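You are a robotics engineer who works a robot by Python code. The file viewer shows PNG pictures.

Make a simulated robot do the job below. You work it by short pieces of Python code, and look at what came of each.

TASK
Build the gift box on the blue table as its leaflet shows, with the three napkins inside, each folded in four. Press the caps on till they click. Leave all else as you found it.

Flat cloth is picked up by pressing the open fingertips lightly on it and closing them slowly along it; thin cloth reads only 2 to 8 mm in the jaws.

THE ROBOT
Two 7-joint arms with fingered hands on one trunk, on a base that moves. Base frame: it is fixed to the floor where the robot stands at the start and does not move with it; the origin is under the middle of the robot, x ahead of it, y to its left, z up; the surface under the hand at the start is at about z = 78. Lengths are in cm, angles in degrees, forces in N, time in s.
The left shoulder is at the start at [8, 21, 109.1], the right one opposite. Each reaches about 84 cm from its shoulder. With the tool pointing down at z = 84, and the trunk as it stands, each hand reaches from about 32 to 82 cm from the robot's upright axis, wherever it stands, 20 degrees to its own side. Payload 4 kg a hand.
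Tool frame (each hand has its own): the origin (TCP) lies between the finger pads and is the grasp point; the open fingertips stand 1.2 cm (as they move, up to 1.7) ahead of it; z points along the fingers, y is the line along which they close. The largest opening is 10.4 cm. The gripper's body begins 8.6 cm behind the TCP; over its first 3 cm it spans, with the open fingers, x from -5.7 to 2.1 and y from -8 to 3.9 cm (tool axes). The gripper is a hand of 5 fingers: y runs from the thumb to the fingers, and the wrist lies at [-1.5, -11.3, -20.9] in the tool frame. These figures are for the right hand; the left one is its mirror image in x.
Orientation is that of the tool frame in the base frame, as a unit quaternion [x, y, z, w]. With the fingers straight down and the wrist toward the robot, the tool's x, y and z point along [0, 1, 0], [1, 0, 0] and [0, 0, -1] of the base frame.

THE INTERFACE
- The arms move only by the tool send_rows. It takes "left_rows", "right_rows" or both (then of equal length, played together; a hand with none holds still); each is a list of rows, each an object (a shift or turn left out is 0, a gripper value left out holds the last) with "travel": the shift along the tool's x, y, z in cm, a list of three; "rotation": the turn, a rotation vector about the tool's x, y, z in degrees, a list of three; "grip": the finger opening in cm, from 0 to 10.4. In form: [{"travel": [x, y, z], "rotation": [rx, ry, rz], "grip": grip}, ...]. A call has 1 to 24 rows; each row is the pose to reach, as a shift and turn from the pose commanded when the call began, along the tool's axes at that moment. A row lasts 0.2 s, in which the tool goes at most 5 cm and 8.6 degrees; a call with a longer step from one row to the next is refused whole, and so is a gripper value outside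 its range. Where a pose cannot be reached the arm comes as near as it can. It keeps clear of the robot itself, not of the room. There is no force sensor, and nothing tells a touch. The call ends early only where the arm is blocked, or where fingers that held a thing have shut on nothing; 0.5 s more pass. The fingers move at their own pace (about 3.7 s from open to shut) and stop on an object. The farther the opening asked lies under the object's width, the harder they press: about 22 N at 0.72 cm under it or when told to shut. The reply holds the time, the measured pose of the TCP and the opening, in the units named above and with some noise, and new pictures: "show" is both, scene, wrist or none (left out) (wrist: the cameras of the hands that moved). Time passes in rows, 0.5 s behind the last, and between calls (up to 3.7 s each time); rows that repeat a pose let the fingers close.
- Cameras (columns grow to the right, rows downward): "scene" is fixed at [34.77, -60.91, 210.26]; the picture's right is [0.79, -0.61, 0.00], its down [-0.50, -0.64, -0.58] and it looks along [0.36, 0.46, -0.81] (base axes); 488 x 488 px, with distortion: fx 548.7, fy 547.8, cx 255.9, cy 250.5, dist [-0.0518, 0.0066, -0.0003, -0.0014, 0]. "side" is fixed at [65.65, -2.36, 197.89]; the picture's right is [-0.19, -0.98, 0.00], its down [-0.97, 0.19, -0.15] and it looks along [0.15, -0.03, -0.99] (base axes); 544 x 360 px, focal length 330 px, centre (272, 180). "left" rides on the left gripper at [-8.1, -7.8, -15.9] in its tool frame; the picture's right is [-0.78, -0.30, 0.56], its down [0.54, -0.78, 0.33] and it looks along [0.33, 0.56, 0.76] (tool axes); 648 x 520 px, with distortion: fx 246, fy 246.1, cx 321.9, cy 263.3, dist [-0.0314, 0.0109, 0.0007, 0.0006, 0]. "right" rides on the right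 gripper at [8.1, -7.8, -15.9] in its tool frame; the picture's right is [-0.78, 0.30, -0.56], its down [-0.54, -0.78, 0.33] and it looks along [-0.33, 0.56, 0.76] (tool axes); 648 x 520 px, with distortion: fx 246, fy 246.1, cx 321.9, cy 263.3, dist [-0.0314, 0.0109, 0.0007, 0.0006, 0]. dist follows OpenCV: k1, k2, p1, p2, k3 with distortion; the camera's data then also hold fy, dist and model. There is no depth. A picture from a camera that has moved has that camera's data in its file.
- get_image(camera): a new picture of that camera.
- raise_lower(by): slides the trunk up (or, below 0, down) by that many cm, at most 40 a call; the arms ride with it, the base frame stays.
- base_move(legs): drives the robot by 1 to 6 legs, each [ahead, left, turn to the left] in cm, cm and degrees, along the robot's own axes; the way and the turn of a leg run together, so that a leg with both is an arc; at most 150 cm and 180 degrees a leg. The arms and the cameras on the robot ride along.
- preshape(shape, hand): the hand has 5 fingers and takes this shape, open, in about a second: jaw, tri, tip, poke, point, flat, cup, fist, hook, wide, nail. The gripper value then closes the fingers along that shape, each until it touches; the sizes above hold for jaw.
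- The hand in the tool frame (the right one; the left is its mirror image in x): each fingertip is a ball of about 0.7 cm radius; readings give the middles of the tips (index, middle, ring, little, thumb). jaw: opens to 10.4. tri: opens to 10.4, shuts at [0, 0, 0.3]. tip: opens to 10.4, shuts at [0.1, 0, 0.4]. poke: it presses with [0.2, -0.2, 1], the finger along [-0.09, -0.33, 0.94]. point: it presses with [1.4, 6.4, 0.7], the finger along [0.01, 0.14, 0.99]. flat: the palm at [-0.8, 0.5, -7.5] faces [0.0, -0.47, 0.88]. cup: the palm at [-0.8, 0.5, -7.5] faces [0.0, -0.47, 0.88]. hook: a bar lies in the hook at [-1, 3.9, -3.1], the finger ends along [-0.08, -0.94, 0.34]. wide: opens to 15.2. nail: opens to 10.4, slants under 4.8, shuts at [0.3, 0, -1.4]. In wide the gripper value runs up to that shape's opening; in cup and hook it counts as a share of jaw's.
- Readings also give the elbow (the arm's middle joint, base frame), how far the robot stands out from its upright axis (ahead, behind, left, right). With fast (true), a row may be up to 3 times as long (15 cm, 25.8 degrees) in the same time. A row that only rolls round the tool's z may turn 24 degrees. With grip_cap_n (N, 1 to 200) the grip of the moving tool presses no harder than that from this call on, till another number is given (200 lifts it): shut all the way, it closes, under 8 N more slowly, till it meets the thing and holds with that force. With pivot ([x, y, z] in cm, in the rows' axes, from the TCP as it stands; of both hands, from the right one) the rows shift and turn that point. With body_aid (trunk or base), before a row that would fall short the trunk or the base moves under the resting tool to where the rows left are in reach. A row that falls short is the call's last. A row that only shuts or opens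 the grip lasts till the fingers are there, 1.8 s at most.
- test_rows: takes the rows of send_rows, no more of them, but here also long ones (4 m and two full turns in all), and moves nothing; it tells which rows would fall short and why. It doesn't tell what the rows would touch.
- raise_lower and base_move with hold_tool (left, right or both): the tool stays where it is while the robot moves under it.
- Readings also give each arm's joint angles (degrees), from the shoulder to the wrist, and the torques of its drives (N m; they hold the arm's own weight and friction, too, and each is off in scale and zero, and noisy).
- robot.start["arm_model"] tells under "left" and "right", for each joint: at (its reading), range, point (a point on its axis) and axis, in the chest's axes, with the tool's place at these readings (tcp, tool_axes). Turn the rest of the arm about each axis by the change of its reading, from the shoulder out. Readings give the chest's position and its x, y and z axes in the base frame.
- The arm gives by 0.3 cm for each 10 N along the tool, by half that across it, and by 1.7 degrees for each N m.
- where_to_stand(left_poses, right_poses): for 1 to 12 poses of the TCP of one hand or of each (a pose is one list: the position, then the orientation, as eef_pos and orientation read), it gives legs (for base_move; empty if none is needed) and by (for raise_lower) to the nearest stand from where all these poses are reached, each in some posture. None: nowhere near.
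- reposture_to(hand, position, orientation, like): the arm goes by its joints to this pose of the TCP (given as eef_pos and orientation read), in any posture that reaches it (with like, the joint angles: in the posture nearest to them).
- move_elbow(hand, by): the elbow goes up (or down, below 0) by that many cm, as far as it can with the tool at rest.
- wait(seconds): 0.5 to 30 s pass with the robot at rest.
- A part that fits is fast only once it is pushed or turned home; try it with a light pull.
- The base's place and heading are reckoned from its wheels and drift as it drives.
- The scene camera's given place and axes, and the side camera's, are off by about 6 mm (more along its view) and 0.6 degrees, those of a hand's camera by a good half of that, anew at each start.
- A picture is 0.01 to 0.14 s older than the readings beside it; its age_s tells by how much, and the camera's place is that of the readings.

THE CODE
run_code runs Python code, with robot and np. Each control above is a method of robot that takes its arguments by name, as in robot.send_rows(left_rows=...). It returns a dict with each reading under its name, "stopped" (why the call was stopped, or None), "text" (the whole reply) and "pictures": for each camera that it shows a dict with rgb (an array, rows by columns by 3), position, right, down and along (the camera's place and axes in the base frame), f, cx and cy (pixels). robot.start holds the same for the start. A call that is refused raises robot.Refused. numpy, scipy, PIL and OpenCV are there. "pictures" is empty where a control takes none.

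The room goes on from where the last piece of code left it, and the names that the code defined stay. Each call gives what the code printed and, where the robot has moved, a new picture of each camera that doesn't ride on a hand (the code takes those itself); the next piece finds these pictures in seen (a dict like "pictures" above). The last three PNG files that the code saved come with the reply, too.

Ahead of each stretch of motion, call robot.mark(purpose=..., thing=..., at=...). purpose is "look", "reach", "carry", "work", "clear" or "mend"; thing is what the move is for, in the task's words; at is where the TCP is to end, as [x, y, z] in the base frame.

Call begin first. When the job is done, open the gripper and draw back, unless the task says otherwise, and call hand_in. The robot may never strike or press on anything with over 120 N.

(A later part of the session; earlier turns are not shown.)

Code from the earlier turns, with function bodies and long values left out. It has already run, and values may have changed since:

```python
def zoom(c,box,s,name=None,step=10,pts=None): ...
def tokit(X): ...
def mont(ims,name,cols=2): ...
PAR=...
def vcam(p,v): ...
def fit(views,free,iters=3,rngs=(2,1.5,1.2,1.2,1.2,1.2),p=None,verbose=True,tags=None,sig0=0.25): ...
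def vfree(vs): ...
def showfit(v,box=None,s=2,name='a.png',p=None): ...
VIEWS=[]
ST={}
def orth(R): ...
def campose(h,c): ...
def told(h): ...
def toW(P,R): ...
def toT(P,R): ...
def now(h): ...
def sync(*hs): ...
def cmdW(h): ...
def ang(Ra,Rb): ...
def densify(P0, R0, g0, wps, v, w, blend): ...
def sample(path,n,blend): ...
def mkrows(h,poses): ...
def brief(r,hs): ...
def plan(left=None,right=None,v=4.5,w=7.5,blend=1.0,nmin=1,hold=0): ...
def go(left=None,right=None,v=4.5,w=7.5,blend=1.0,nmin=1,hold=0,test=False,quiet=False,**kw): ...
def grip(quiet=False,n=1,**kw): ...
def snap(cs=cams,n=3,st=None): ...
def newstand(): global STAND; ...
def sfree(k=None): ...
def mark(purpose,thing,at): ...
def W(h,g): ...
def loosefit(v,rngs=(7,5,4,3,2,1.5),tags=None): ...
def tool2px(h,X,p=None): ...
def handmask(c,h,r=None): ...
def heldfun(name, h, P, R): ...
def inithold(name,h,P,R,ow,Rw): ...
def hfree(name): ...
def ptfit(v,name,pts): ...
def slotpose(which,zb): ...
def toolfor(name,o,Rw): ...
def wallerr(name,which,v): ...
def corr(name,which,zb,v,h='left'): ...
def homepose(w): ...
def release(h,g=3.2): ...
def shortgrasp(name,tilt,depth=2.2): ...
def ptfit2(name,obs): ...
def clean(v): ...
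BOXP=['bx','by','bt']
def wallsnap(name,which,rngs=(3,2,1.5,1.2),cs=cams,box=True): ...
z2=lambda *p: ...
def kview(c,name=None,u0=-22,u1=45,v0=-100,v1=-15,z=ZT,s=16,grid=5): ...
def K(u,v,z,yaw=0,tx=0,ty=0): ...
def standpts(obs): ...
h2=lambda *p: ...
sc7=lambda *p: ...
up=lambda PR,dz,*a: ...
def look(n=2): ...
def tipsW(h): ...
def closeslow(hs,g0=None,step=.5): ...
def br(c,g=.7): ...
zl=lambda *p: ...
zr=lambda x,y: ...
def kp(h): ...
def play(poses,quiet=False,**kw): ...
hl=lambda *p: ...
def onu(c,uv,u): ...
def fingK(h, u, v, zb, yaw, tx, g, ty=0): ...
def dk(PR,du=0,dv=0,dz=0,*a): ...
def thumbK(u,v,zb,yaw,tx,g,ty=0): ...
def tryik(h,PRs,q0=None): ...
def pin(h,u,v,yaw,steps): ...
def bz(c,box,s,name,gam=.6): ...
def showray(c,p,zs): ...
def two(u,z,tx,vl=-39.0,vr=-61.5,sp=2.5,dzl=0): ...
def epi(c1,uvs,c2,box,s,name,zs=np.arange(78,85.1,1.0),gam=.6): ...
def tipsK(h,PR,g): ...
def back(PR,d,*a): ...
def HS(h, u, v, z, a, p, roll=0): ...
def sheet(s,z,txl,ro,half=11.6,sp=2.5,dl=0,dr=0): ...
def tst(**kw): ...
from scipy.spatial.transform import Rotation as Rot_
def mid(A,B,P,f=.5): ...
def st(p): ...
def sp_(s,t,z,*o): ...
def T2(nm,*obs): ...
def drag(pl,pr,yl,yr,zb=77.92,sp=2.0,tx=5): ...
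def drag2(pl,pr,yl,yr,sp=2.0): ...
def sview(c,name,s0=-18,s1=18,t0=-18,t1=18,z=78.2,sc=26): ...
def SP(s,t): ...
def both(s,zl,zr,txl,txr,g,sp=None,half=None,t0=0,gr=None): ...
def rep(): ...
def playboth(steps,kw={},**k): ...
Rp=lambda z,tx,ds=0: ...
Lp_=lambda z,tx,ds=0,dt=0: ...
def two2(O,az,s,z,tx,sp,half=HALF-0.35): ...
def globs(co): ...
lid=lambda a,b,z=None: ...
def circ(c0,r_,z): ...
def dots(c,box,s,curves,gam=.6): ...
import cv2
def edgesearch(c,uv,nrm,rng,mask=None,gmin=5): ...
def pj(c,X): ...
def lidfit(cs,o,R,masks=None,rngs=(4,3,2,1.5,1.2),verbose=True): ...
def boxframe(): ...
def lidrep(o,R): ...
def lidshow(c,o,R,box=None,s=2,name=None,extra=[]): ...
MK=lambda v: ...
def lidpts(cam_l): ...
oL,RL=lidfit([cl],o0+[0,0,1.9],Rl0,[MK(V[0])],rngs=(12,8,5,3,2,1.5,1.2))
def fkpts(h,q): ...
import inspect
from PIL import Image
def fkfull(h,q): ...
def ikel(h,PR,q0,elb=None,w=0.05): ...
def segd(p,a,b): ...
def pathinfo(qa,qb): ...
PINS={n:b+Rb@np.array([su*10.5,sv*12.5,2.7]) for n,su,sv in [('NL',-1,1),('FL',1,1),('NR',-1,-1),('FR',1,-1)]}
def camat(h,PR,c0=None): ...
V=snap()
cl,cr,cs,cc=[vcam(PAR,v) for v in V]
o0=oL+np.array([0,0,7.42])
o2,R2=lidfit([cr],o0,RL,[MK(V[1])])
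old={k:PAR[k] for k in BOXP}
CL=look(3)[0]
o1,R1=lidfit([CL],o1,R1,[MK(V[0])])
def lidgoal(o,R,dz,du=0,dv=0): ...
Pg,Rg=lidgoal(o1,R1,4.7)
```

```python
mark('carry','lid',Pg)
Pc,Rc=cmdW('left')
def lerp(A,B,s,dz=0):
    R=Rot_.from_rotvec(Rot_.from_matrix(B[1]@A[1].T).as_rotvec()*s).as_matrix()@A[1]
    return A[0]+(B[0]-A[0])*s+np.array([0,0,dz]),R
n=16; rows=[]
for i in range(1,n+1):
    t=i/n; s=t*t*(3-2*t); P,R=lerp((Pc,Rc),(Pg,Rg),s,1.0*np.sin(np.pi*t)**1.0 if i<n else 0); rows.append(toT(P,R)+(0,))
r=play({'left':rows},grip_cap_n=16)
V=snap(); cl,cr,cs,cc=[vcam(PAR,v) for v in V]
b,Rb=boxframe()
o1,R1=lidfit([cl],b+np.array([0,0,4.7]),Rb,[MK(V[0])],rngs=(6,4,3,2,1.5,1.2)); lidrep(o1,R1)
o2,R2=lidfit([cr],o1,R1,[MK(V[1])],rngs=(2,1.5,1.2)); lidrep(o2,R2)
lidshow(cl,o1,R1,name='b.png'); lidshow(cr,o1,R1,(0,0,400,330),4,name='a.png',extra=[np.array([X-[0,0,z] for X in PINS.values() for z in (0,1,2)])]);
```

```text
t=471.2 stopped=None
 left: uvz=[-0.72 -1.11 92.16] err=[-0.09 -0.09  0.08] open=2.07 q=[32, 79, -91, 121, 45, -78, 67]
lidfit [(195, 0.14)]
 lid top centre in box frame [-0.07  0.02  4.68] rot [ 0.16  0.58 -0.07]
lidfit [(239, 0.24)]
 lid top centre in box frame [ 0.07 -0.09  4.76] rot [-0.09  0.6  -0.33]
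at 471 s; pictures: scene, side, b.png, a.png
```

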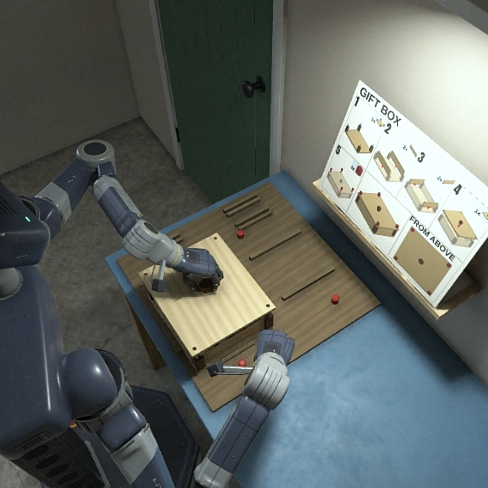

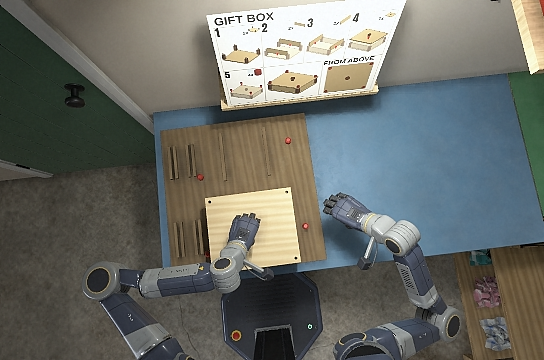

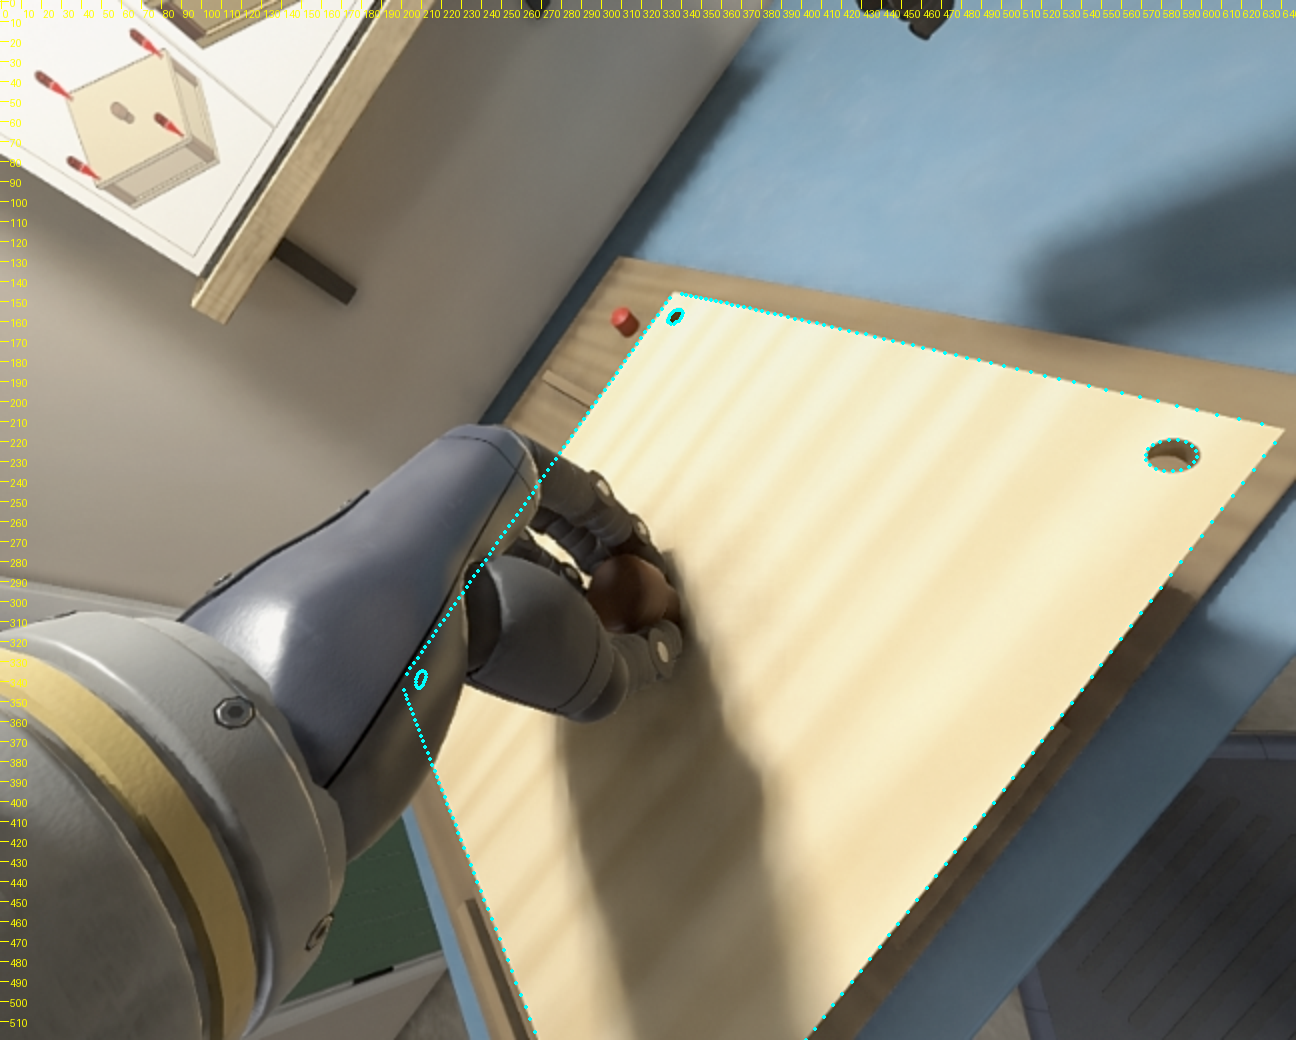

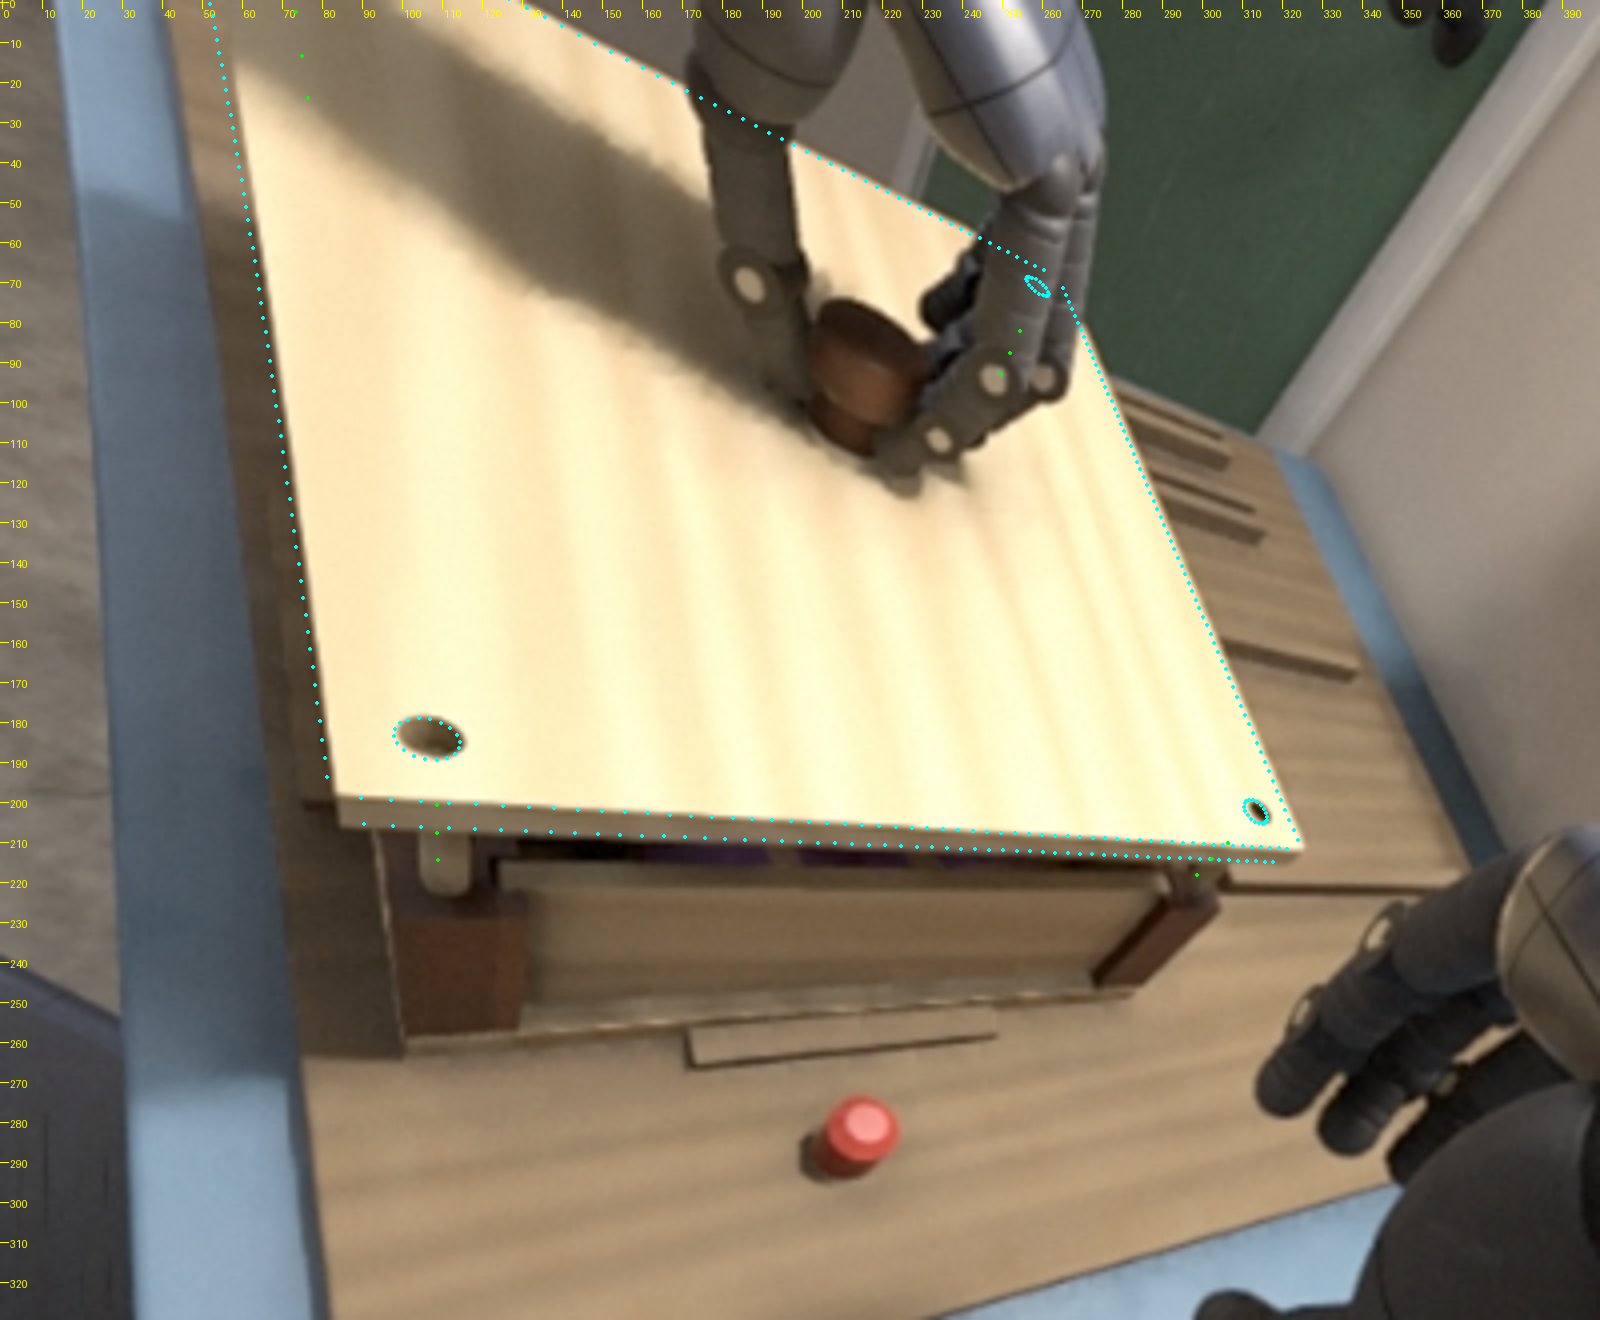

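```python
for k in range(6): PAR['v%d_%d'%(V[1]['id'],k)]=PAR['v115_%d'%k]
cr=vcam(PAR,V[1])
o2,R2=lidfit([cr],o1,R1,[MK(V[1])],rngs=(2,1.5,1.2)); lidrep(o2,R2)
o3,R3=lidfit([cs,cc],o1,R1,[MK(V[2]),MK(V[3])],rngs=(1.5,1.2,1.2)); lidrep(o3,R3)
o4,R4=lidfit([cl,cr,cs,cc],o1,R1,[MK(v) for v in V],rngs=(1.5,1.2,1.2)); lidrep(o4,R4)
for nm,(o,R) in dict(l=(o1,R1),r=(o2,R2),f=(o3,R3),a=(o4,R4)).items():
    print(nm,[np.round(Rb.T@(o+R@np.array([su*10.5,sv*12.5,-.8])-b)-[su*10.5,sv*12.5,0],2).tolist() for su,sv in [(-1,1),(1,1),(-1,-1),(1,-1)]])
```

```text
lidfit [(239, 0.23)]
 lid top centre in box frame [-0.1   0.04  4.7 ] rot [-0.11  0.73 -0.14]
lidfit [(234, 0.28), (244, 0.12)]
 lid top centre in box frame [-0.16  0.05  4.76] rot [0.39 0.96 0.04]
lidfit [(197, 0.25), (242, 0.27), (234, 0.29), (240, 0.3)]
 lid top centre in box frame [-0.09  0.06  4.69] rot [-0.04  0.69 -0.12]
l [[-0.06, 0.03, 4.02], [-0.06, 0.01, 3.81], [-0.09, 0.03, 3.95], [-0.09, 0.01, 3.74]]
r [[-0.07, 0.07, 4.01], [-0.07, 0.01, 3.74], [-0.14, 0.07, 4.06], [-0.14, 0.01, 3.79]]
f [[-0.18, 0.05, 4.22], [-0.18, 0.06, 3.87], [-0.16, 0.05, 4.05], [-0.17, 0.06, 3.7]]
a [[-0.08, 0.08, 4.01], [-0.08, 0.03, 3.75], [-0.13, 0.08, 4.02], [-0.13, 0.03, 3.77]]
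at 471 s; pictures: none, as the robot has not moved
```

```python
oA=(o1+o4)/2; RA=R4
A=cmdW('left'); B=lidgoal(oA,RA,3.9); C_=lidgoal(oA,RA,2.75)
mark('carry','lid',lidgoal(oA,RA,0.8)[0])
rows=[toT(*lerp(A,B,s))+(0,) for s in (.5,1)]+[toT(*lerp(B,C_,s))+(0,) for s in (.25,.5,.75,1)]
r=play({'left':rows},grip_cap_n=16)
V2=snap(); 
for k in range(6): PAR['v%d_%d'%(V2[1]['id'],k)]=PAR['v115_%d'%k]
cl,cr,cs,cc=[vcam(PAR,v) for v in V2]
o1,R1=lidfit([cl],b+np.array([0,0,2.75]),Rb,[MK(V2[0])],rngs=(6,4,3,2,1.5,1.2)); lidrep(o1,R1)
o2,R2=lidfit([cr],o1,R1,[MK(V2[1])],rngs=(2,1.5,1.2)); lidrep(o2,R2)
mont([zoom(cl,(555,195,645,265),8),zoom(cl,(315,135,365,185),11),zoom(cr,(75,170,145,240),8)],'a.png') if False else None
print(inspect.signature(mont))
Is=[zoom(cl,(555,195,645,265),7),zoom(cl,(315,135,365,185),10),zoom(cr,(75,170,145,240),7)]
I=Image.new('RGB',(sum(i.width for i in Is),max(i.height for i in Is))); x=0
for i in Is: I.paste(i,(x,0)); x+=i.width
I.save('a.png')
```

```text
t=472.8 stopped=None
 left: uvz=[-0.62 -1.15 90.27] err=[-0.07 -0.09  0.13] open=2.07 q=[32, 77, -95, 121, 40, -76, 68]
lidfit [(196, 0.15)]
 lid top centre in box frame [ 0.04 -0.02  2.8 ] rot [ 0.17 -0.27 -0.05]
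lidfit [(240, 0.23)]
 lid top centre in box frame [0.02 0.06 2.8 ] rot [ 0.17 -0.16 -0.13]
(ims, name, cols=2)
at 473 s; pictures: scene, side, a.png
```

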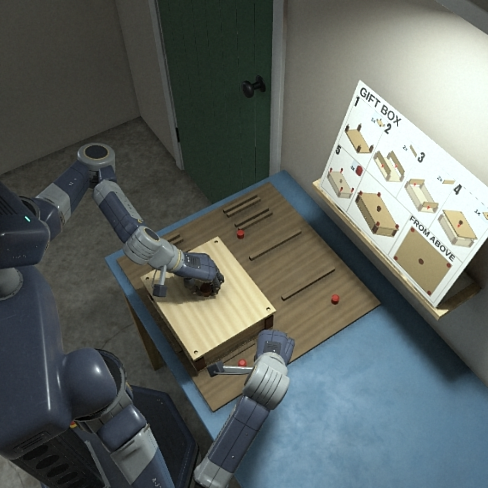

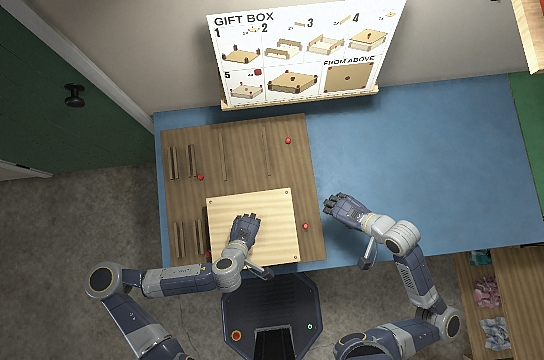

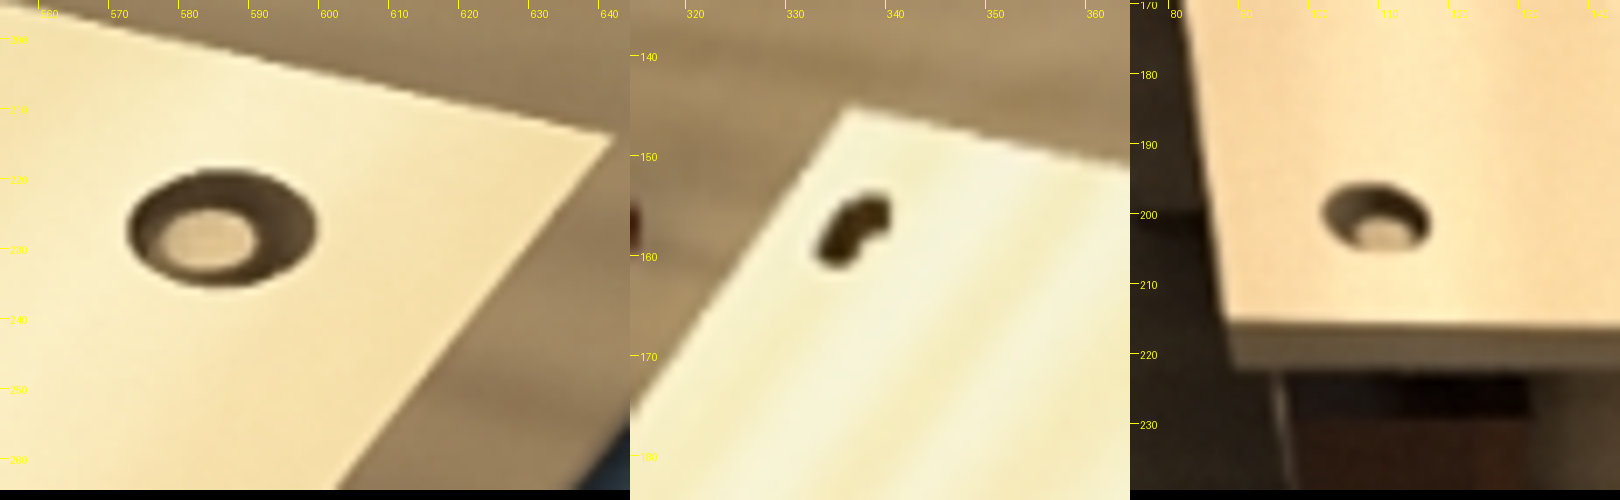

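```python
A=cmdW('left'); B=lidgoal((o1+o2)/2,R1,0.72)
rows=[toT(*lerp(A,B,s))+(0,) for s in (.2,.4,.6,.8,.93,1)]
r=play({'left':rows},grip_cap_n=16)
V2=snap(); 
for k in range(6): PAR['v%d_%d'%(V2[1]['id'],k)]=PAR['v115_%d'%k]
cl,cr,cs,cc=[vcam(PAR,v) for v in V2]
o1,R1=lidfit([cl],b+np.array([0,0,.8]),Rb,[MK(V2[0])],rngs=(6,4,3,2,1.5,1.2)); lidrep(o1,R1)
o2,R2=lidfit([cr],o1,R1,[MK(V2[1])],rngs=(2,1.5,1.2)); lidrep(o2,R2)
zoom(cr,(20,0,380,320),4).save('a.png'); zoom(cl,(300,100,648,330),4).save('b.png')
```

```text
t=474.1 stopped=None
 left: uvz=[-0.64 -1.15 88.46] err=[-0.06 -0.08  0.4 ] open=2.11 q=[32, 74, -98, 120, 36, -74, 69]
lidfit [(190, 0.15)]
 lid top centre in box frame [ 0.04 -0.05  1.01] rot [-0.02 -0.08 -0.08]
lidfit [(254, 0.2)]
 lid top centre in box frame [0.02 0.01 1.01] rot [-0.12  0.16 -0.08]
at 474 s; pictures: scene, side, a.png, b.png
```

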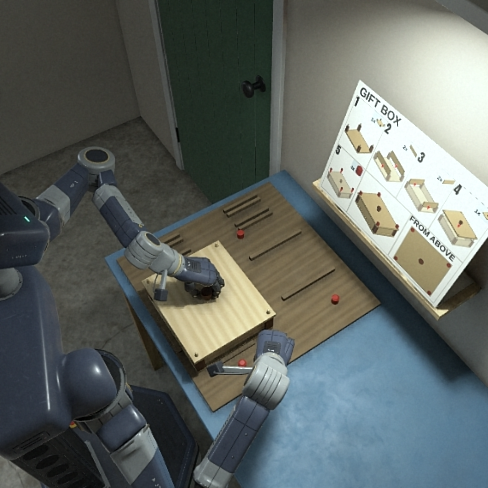

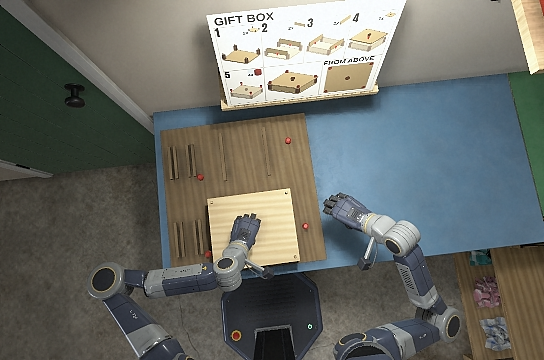

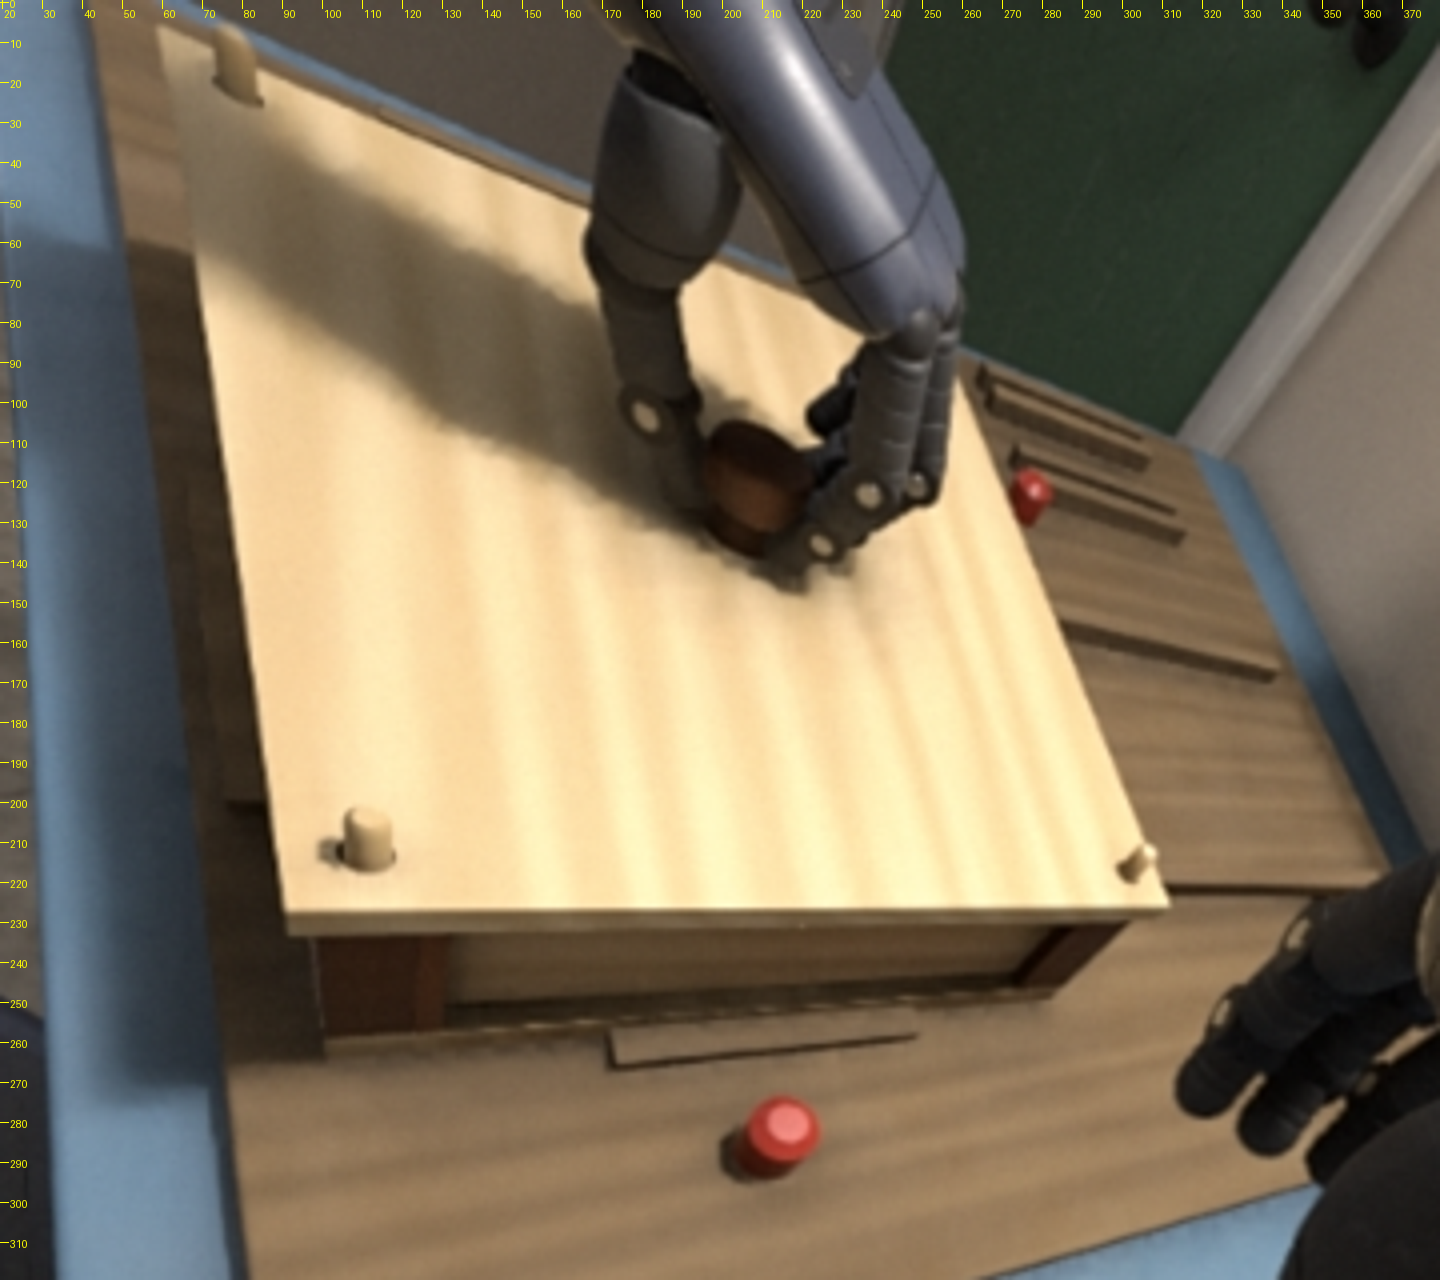

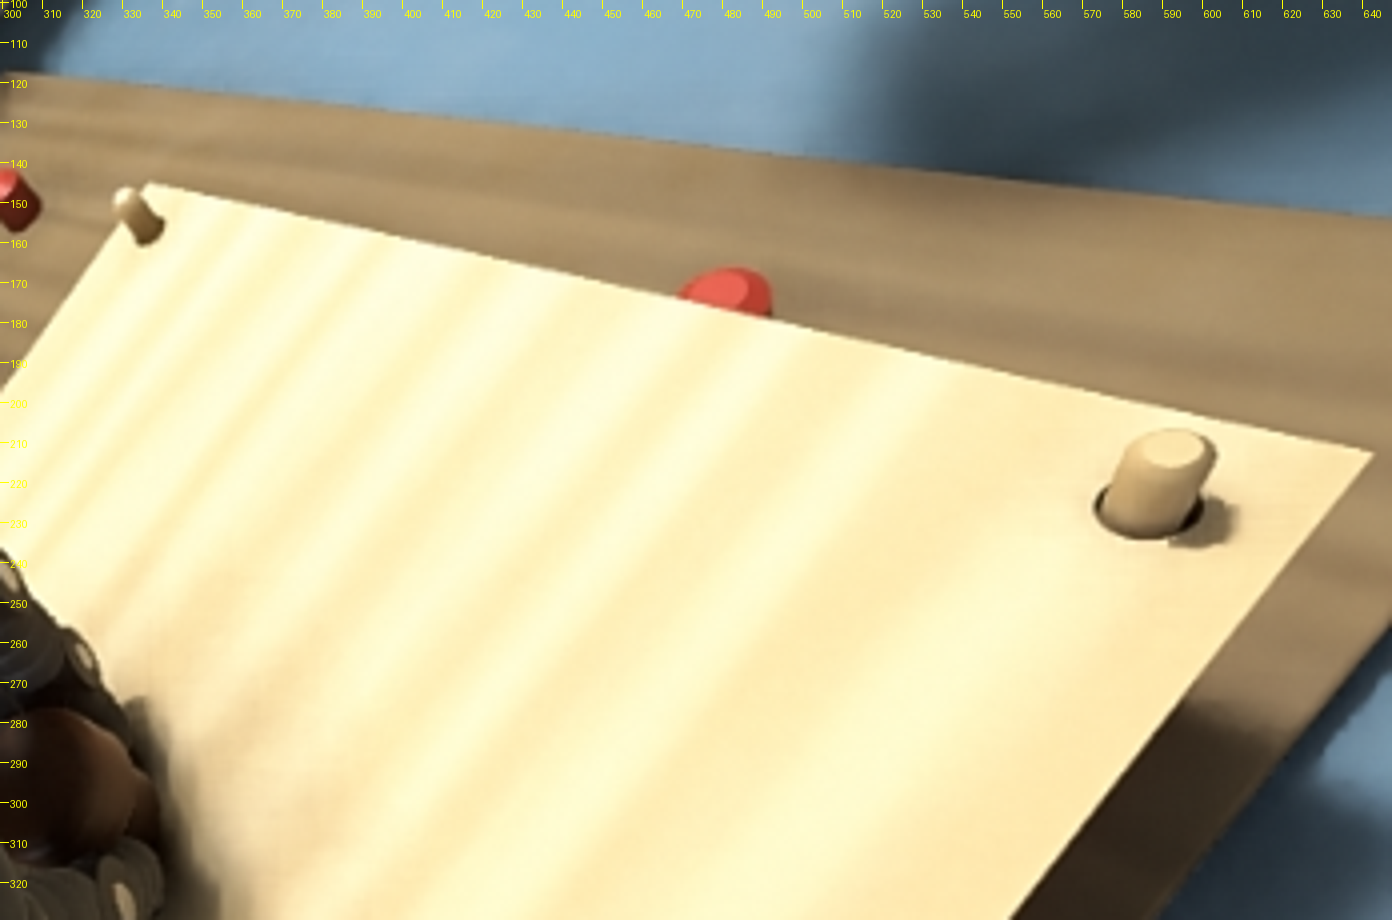

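```python
print({k:round(float(PAR[k]),2) for k in ['zb','zf','zp','wh','zl','zt','pr','cr','ch']})
# side face of lid in right camera
us=np.linspace(-9,4,14); im=cr['rgb'].astype(np.float32)
zs=np.arange(1.6,-1.5,-.1); prof=[]
for z in zs:
    X=np.array([o2+R2@np.array([u,-14,z-1.01]) for u in us]); uv=pj(cr,X).astype(np.float32)
    prof.append(cv2.remap(im,uv[None,:,0],uv[None,:,1],cv2.INTER_CUBIC)[0].mean(0))
for z,p in zip(zs,prof): print(round(z,1),np.round(p).astype(int))
PAR0=dict(PAR)
pp=fit(V,['zp','wh']+vfree(V[:2]),2,p=dict(PAR))
```

```text
{'zb': 79.28, 'zf': 80.54, 'zp': 86.5, 'wh': 5.92, 'zl': 81.74, 'zt': 78.01, 'pr': 0.41, 'cr': 1.03, 'ch': 2.1}
1.6 [255 240 186]
1.5 [255 239 187]
1.4 [259 242 191]
1.3 [247 226 179]
1.2 [209 187 144]
1.1 [163 141 102]
1.0 [129 107  73]
0.9 [113  92  61]
0.8 [108  88  59]
0.7 [111  91  64]
0.6 [113  94  67]
0.5 [114  95  69]
0.4 [114  94  68]
0.3 [108  88  63]
0.2 [97 78 53]
0.1 [87 68 44]
-0.0 [83 63 39]
-0.1 [81 61 38]
-0.2 [82 62 39]
-0.3 [83 63 40]
-0.4 [84 64 41]
-0.5 [85 65 42]
-0.6 [86 66 43]
-0.7 [87 66 44]
-0.8 [88 67 44]
-0.9 [88 67 44]
-1.0 [88 67 45]
-1.1 [88 67 45]
-1.2 [88 67 44]
-1.3 [87 67 44]
-1.4 [86 66 44]
left118:637/0.38 right119:1035/0.40 side120:439/0.21 scene121:716/0.24
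zp=86.38(0.02), wh=5.94(0.02)
at 474 s; pictures: none, as the robot has not moved
```

```python
A=cmdW('left'); mark('work','lid',A[0]-[0,0,.7])
rows=[toT(A[0]-np.array([0,0,d]),A[1])+(0,) for d in (.25,.5,.7)]
r=play({'left':rows},grip_cap_n=16)
V3=snap(); 
for k in range(6): PAR['v%d_%d'%(V3[1]['id'],k)]=PAR['v115_%d'%k]
cl,cr,cs,cc=[vcam(PAR,v) for v in V3]
o1,R1=lidfit([cl],b+np.array([0,0,.9]),Rb,[MK(V3[0])],rngs=(6,4,3,2,1.5,1.2)); lidrep(o1,R1)
o2,R2=lidfit([cr],o1,R1,[MK(V3[1])],rngs=(2,1.5,1.2)); lidrep(o2,R2)
print(r['left_joint torques'],r['left_fingertips'], PAR['zp'],PAR['wh'])
zoom(cr,(70,170,330,280),6).save('a.png')
```

```text
t=475.0 stopped=None
 left: uvz=[-0.64 -1.19 88.4 ] err=[-0.05 -0.11  1.04] open=2.18 q=[32, 75, -98, 120, 36, -73, 69]
lidfit [(188, 0.13)]
 lid top centre in box frame [ 0.06 -0.06  0.99] rot [-0.   -0.08 -0.08]
lidfit [(249, 0.21)]
 lid top centre in box frame [0.02 0.04 0.99] rot [ 0.02 -0.02 -0.09]
[-0.94, 6.75, -1.06, -1.25, 0.32, 0.02, -0.15] [[-0.6, 1.78, 0.34], [1.18, 1.75, 0.29], [2.84, 1.44, -0.02], [4.26, 1.67, -1.18], [-0.02, -1.24, 0.1]] 86.49514551717922 5.915885843514793
at 475 s; pictures: scene, side, a.png
```

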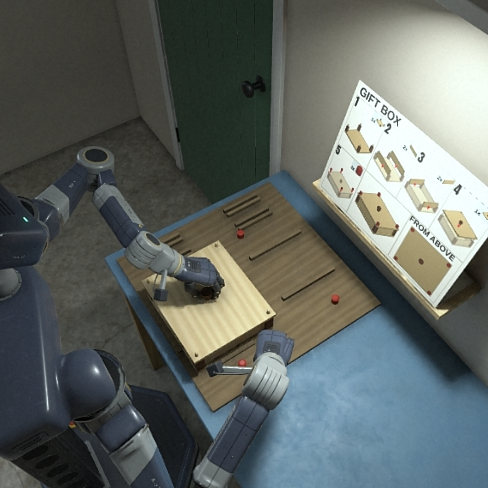

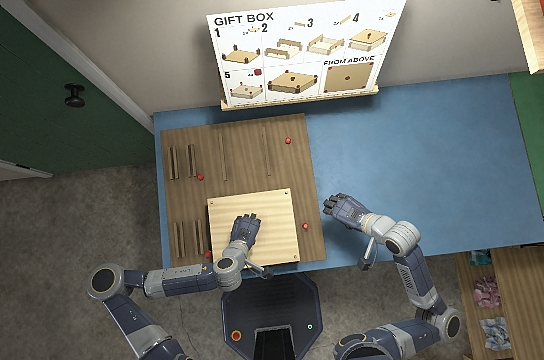

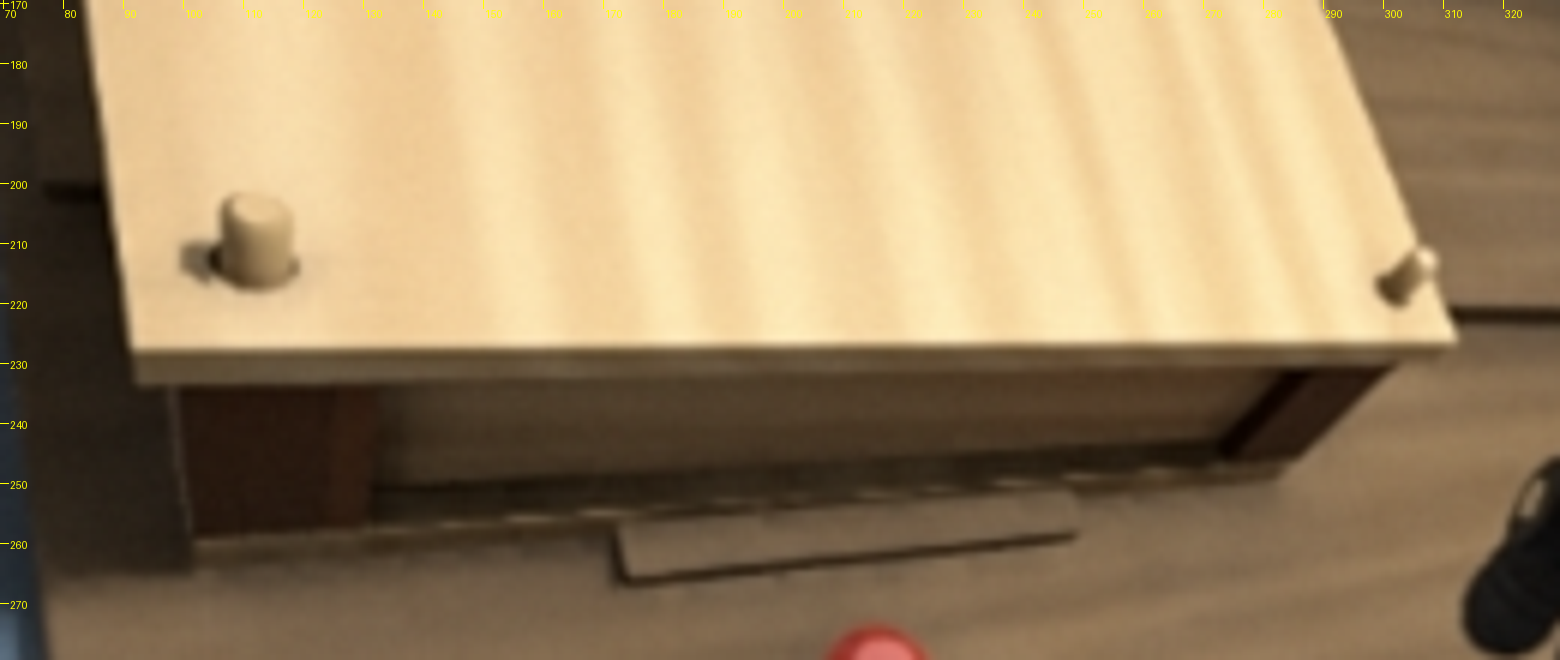

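```python
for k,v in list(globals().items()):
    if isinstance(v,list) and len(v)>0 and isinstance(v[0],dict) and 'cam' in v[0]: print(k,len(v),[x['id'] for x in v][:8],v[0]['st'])
v=V[1]; c=vcam(PAR,v)
def boxpts(L): return np.array([b+Rb@np.array(x,float) for x in L])
def seg(a,b_,n=15): return boxpts([np.array(a)+(np.array(b_)-np.array(a))*t for t in np.linspace(0,1,n)])
I1=dots(c,(85,195,145,268),14,[seg((-11.5,-13.5,0),(-9.1,-13.5,0)),seg((-11.5,-13.5,.2),(-9.1,-13.5,.2)),seg((-11.5,-13.5,-5.96),(-9.1,-13.5,-5.96))])
I2=dots(c,(262,200,322,273),14,[seg((11.5,-13.5,0),(9.1,-13.5,0)),seg((11.5,-13.5,.2),(9.1,-13.5,.2)),seg((11.5,-13.5,-5.96),(9.1,-13.5,-5.96))])
mont([I1,I2],'a.png')
```

```text
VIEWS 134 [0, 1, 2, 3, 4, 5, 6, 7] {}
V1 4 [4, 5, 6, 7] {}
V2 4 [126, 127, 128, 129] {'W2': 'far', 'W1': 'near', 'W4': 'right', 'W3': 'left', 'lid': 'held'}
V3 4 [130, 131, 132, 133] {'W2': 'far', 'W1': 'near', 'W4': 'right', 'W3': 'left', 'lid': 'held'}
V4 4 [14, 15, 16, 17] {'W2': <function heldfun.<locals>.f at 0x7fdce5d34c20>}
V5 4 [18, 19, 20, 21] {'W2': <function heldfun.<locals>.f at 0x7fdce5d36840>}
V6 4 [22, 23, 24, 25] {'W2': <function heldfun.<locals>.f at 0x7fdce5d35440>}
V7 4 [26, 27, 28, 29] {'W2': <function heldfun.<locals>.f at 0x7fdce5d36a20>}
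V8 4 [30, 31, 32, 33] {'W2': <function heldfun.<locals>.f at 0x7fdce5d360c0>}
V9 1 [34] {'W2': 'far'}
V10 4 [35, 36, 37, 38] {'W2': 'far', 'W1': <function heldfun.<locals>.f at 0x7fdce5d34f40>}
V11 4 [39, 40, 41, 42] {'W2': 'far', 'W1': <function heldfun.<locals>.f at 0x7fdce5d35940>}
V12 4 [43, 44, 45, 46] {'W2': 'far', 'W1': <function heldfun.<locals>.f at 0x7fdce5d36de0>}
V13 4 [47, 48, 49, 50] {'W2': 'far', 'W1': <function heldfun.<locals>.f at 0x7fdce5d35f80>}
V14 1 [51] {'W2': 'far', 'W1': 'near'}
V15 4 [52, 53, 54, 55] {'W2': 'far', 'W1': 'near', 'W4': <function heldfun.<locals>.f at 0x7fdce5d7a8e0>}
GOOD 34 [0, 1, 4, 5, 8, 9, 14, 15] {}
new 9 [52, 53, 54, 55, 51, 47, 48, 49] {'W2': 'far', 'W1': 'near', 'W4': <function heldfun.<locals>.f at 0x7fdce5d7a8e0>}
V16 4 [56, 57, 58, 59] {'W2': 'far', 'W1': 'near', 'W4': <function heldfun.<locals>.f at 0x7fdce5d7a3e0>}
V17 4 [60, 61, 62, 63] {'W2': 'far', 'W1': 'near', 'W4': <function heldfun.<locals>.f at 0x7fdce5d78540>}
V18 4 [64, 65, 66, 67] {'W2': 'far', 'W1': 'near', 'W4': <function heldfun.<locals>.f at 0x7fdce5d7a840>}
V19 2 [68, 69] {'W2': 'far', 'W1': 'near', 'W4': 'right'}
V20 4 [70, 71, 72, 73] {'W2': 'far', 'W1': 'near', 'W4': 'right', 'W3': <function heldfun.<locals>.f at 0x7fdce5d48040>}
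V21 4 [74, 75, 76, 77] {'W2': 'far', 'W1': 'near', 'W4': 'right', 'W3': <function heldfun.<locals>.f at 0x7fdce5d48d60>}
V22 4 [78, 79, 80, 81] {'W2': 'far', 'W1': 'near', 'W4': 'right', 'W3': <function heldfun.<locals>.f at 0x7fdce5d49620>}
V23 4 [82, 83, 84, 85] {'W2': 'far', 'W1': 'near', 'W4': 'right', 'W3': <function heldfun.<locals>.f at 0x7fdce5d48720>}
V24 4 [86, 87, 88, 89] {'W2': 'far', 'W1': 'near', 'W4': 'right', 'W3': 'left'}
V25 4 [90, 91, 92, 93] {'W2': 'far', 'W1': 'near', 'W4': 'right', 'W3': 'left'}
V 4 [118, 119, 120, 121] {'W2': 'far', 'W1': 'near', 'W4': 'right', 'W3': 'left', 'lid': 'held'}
at 475 s; pictures: a.png
```

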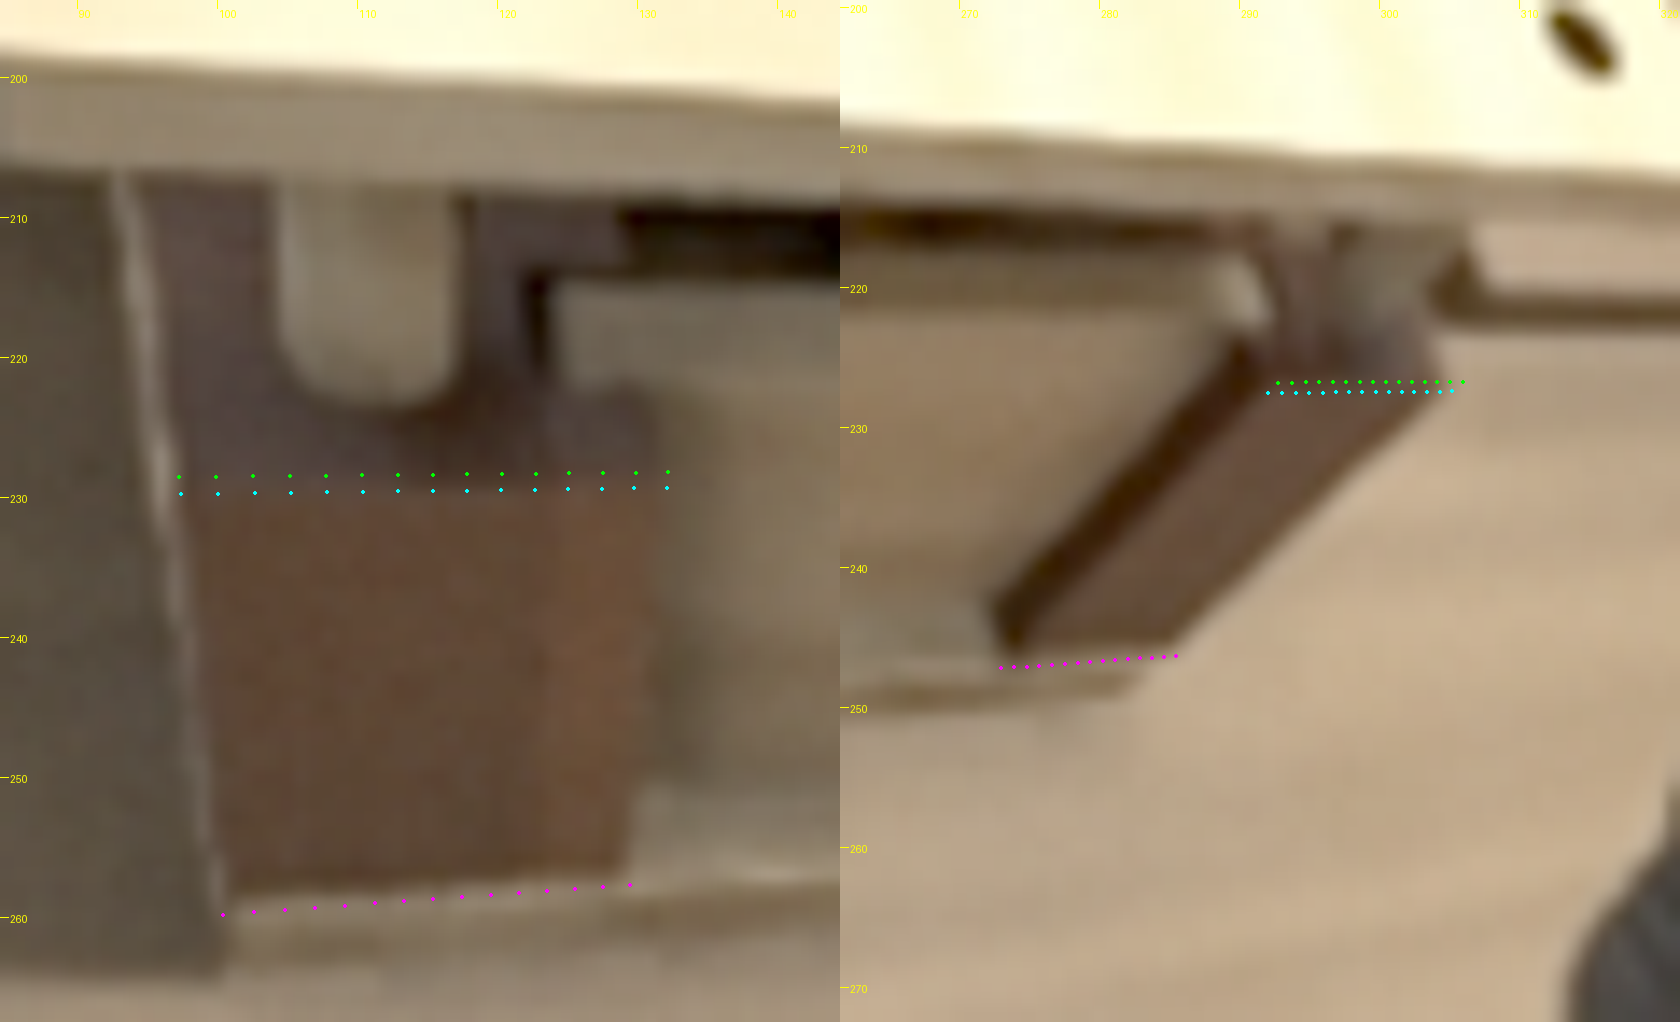

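```python
old_caps={'cNL':np.array([64.39,21.99,80.5]),'cFL':np.array([91.18,19.95,80.5])}
for nm,X in old_caps.items():
    L=[]
    for v in VIEWS[:94]:
        if v['cam'] not in ('left','right'): continue
        c=vcam(PAR,v); d=X-c['position']; 
        if d@c['along']/np.linalg.norm(d)<.55: continue
        uv=pj(c,X[None])[0]
        if 10<uv[0]<638 and 10<uv[1]<510 and not MK(v)[int(uv[1]),int(uv[0])]: L.append((round(np.linalg.norm(d),1),v['id'],np.round(uv).astype(int).tolist(),np.round(tokit(c['position'])).tolist()))
    print(nm); [print('  ',l) for l in sorted(L)[:8]]
    ims=[]
    for l in sorted(L)[:6]:
        c=vcam(PAR,VIEWS[l[1]]); x,y=l[2]; x=int(np.clip(x,50,598)); y=int(np.clip(y,50,470)); ims.append(dots(c,(x-50,y-50,x+50,y+50),6,[X[None]]))
    mont(ims,'a.png' if nm=='cNL' else 'b.png',3)
bzs=dots(cs,(155,130,260,280),7,[np.array([[PAR[k+'x'],PAR[k+'y'],81.4] for k in ('cNL','cFL')])]); bzs.save('c.png')
```

```text
cNL
   (np.float64(16.9), 82, [446, 294], [-13.0, 23.0, 94.0])
   (np.float64(21.4), 78, [491, 291], [-13.0, 24.0, 100.0])
   (np.float64(21.9), 12, [388, 253], [-8.0, 28.0, 99.0])
   (np.float64(22.4), 74, [501, 289], [-13.0, 24.0, 101.0])
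   (np.float64(24.1), 70, [533, 309], [-14.0, 23.0, 102.0])
   (np.float64(26.4), 8, [409, 267], [-8.0, 28.0, 105.0])
   (np.float64(26.8), 34, [345, 213], [-6.0, 36.0, 99.0])
   (np.float64(32.4), 14, [421, 287], [-8.0, 28.0, 111.0])
cFL
   (np.float64(19.5), 51, [374, 222], [15.0, 30.0, 94.0])
   (np.float64(24.1), 68, [354, 187], [14.0, 37.0, 92.0])
   (np.float64(37.0), 82, [311, 456], [-13.0, 23.0, 94.0])
   (np.float64(38.9), 8, [235, 369], [-8.0, 28.0, 105.0])
   (np.float64(39.3), 78, [347, 442], [-13.0, 24.0, 100.0])
   (np.float64(39.8), 74, [358, 439], [-13.0, 24.0, 101.0])
   (np.float64(41.0), 86, [327, 306], [-0.0, 7.0, 114.0])
   (np.float64(41.6), 70, [372, 431], [-14.0, 23.0, 102.0])
at 475 s; pictures: a.png, b.png, c.png
```

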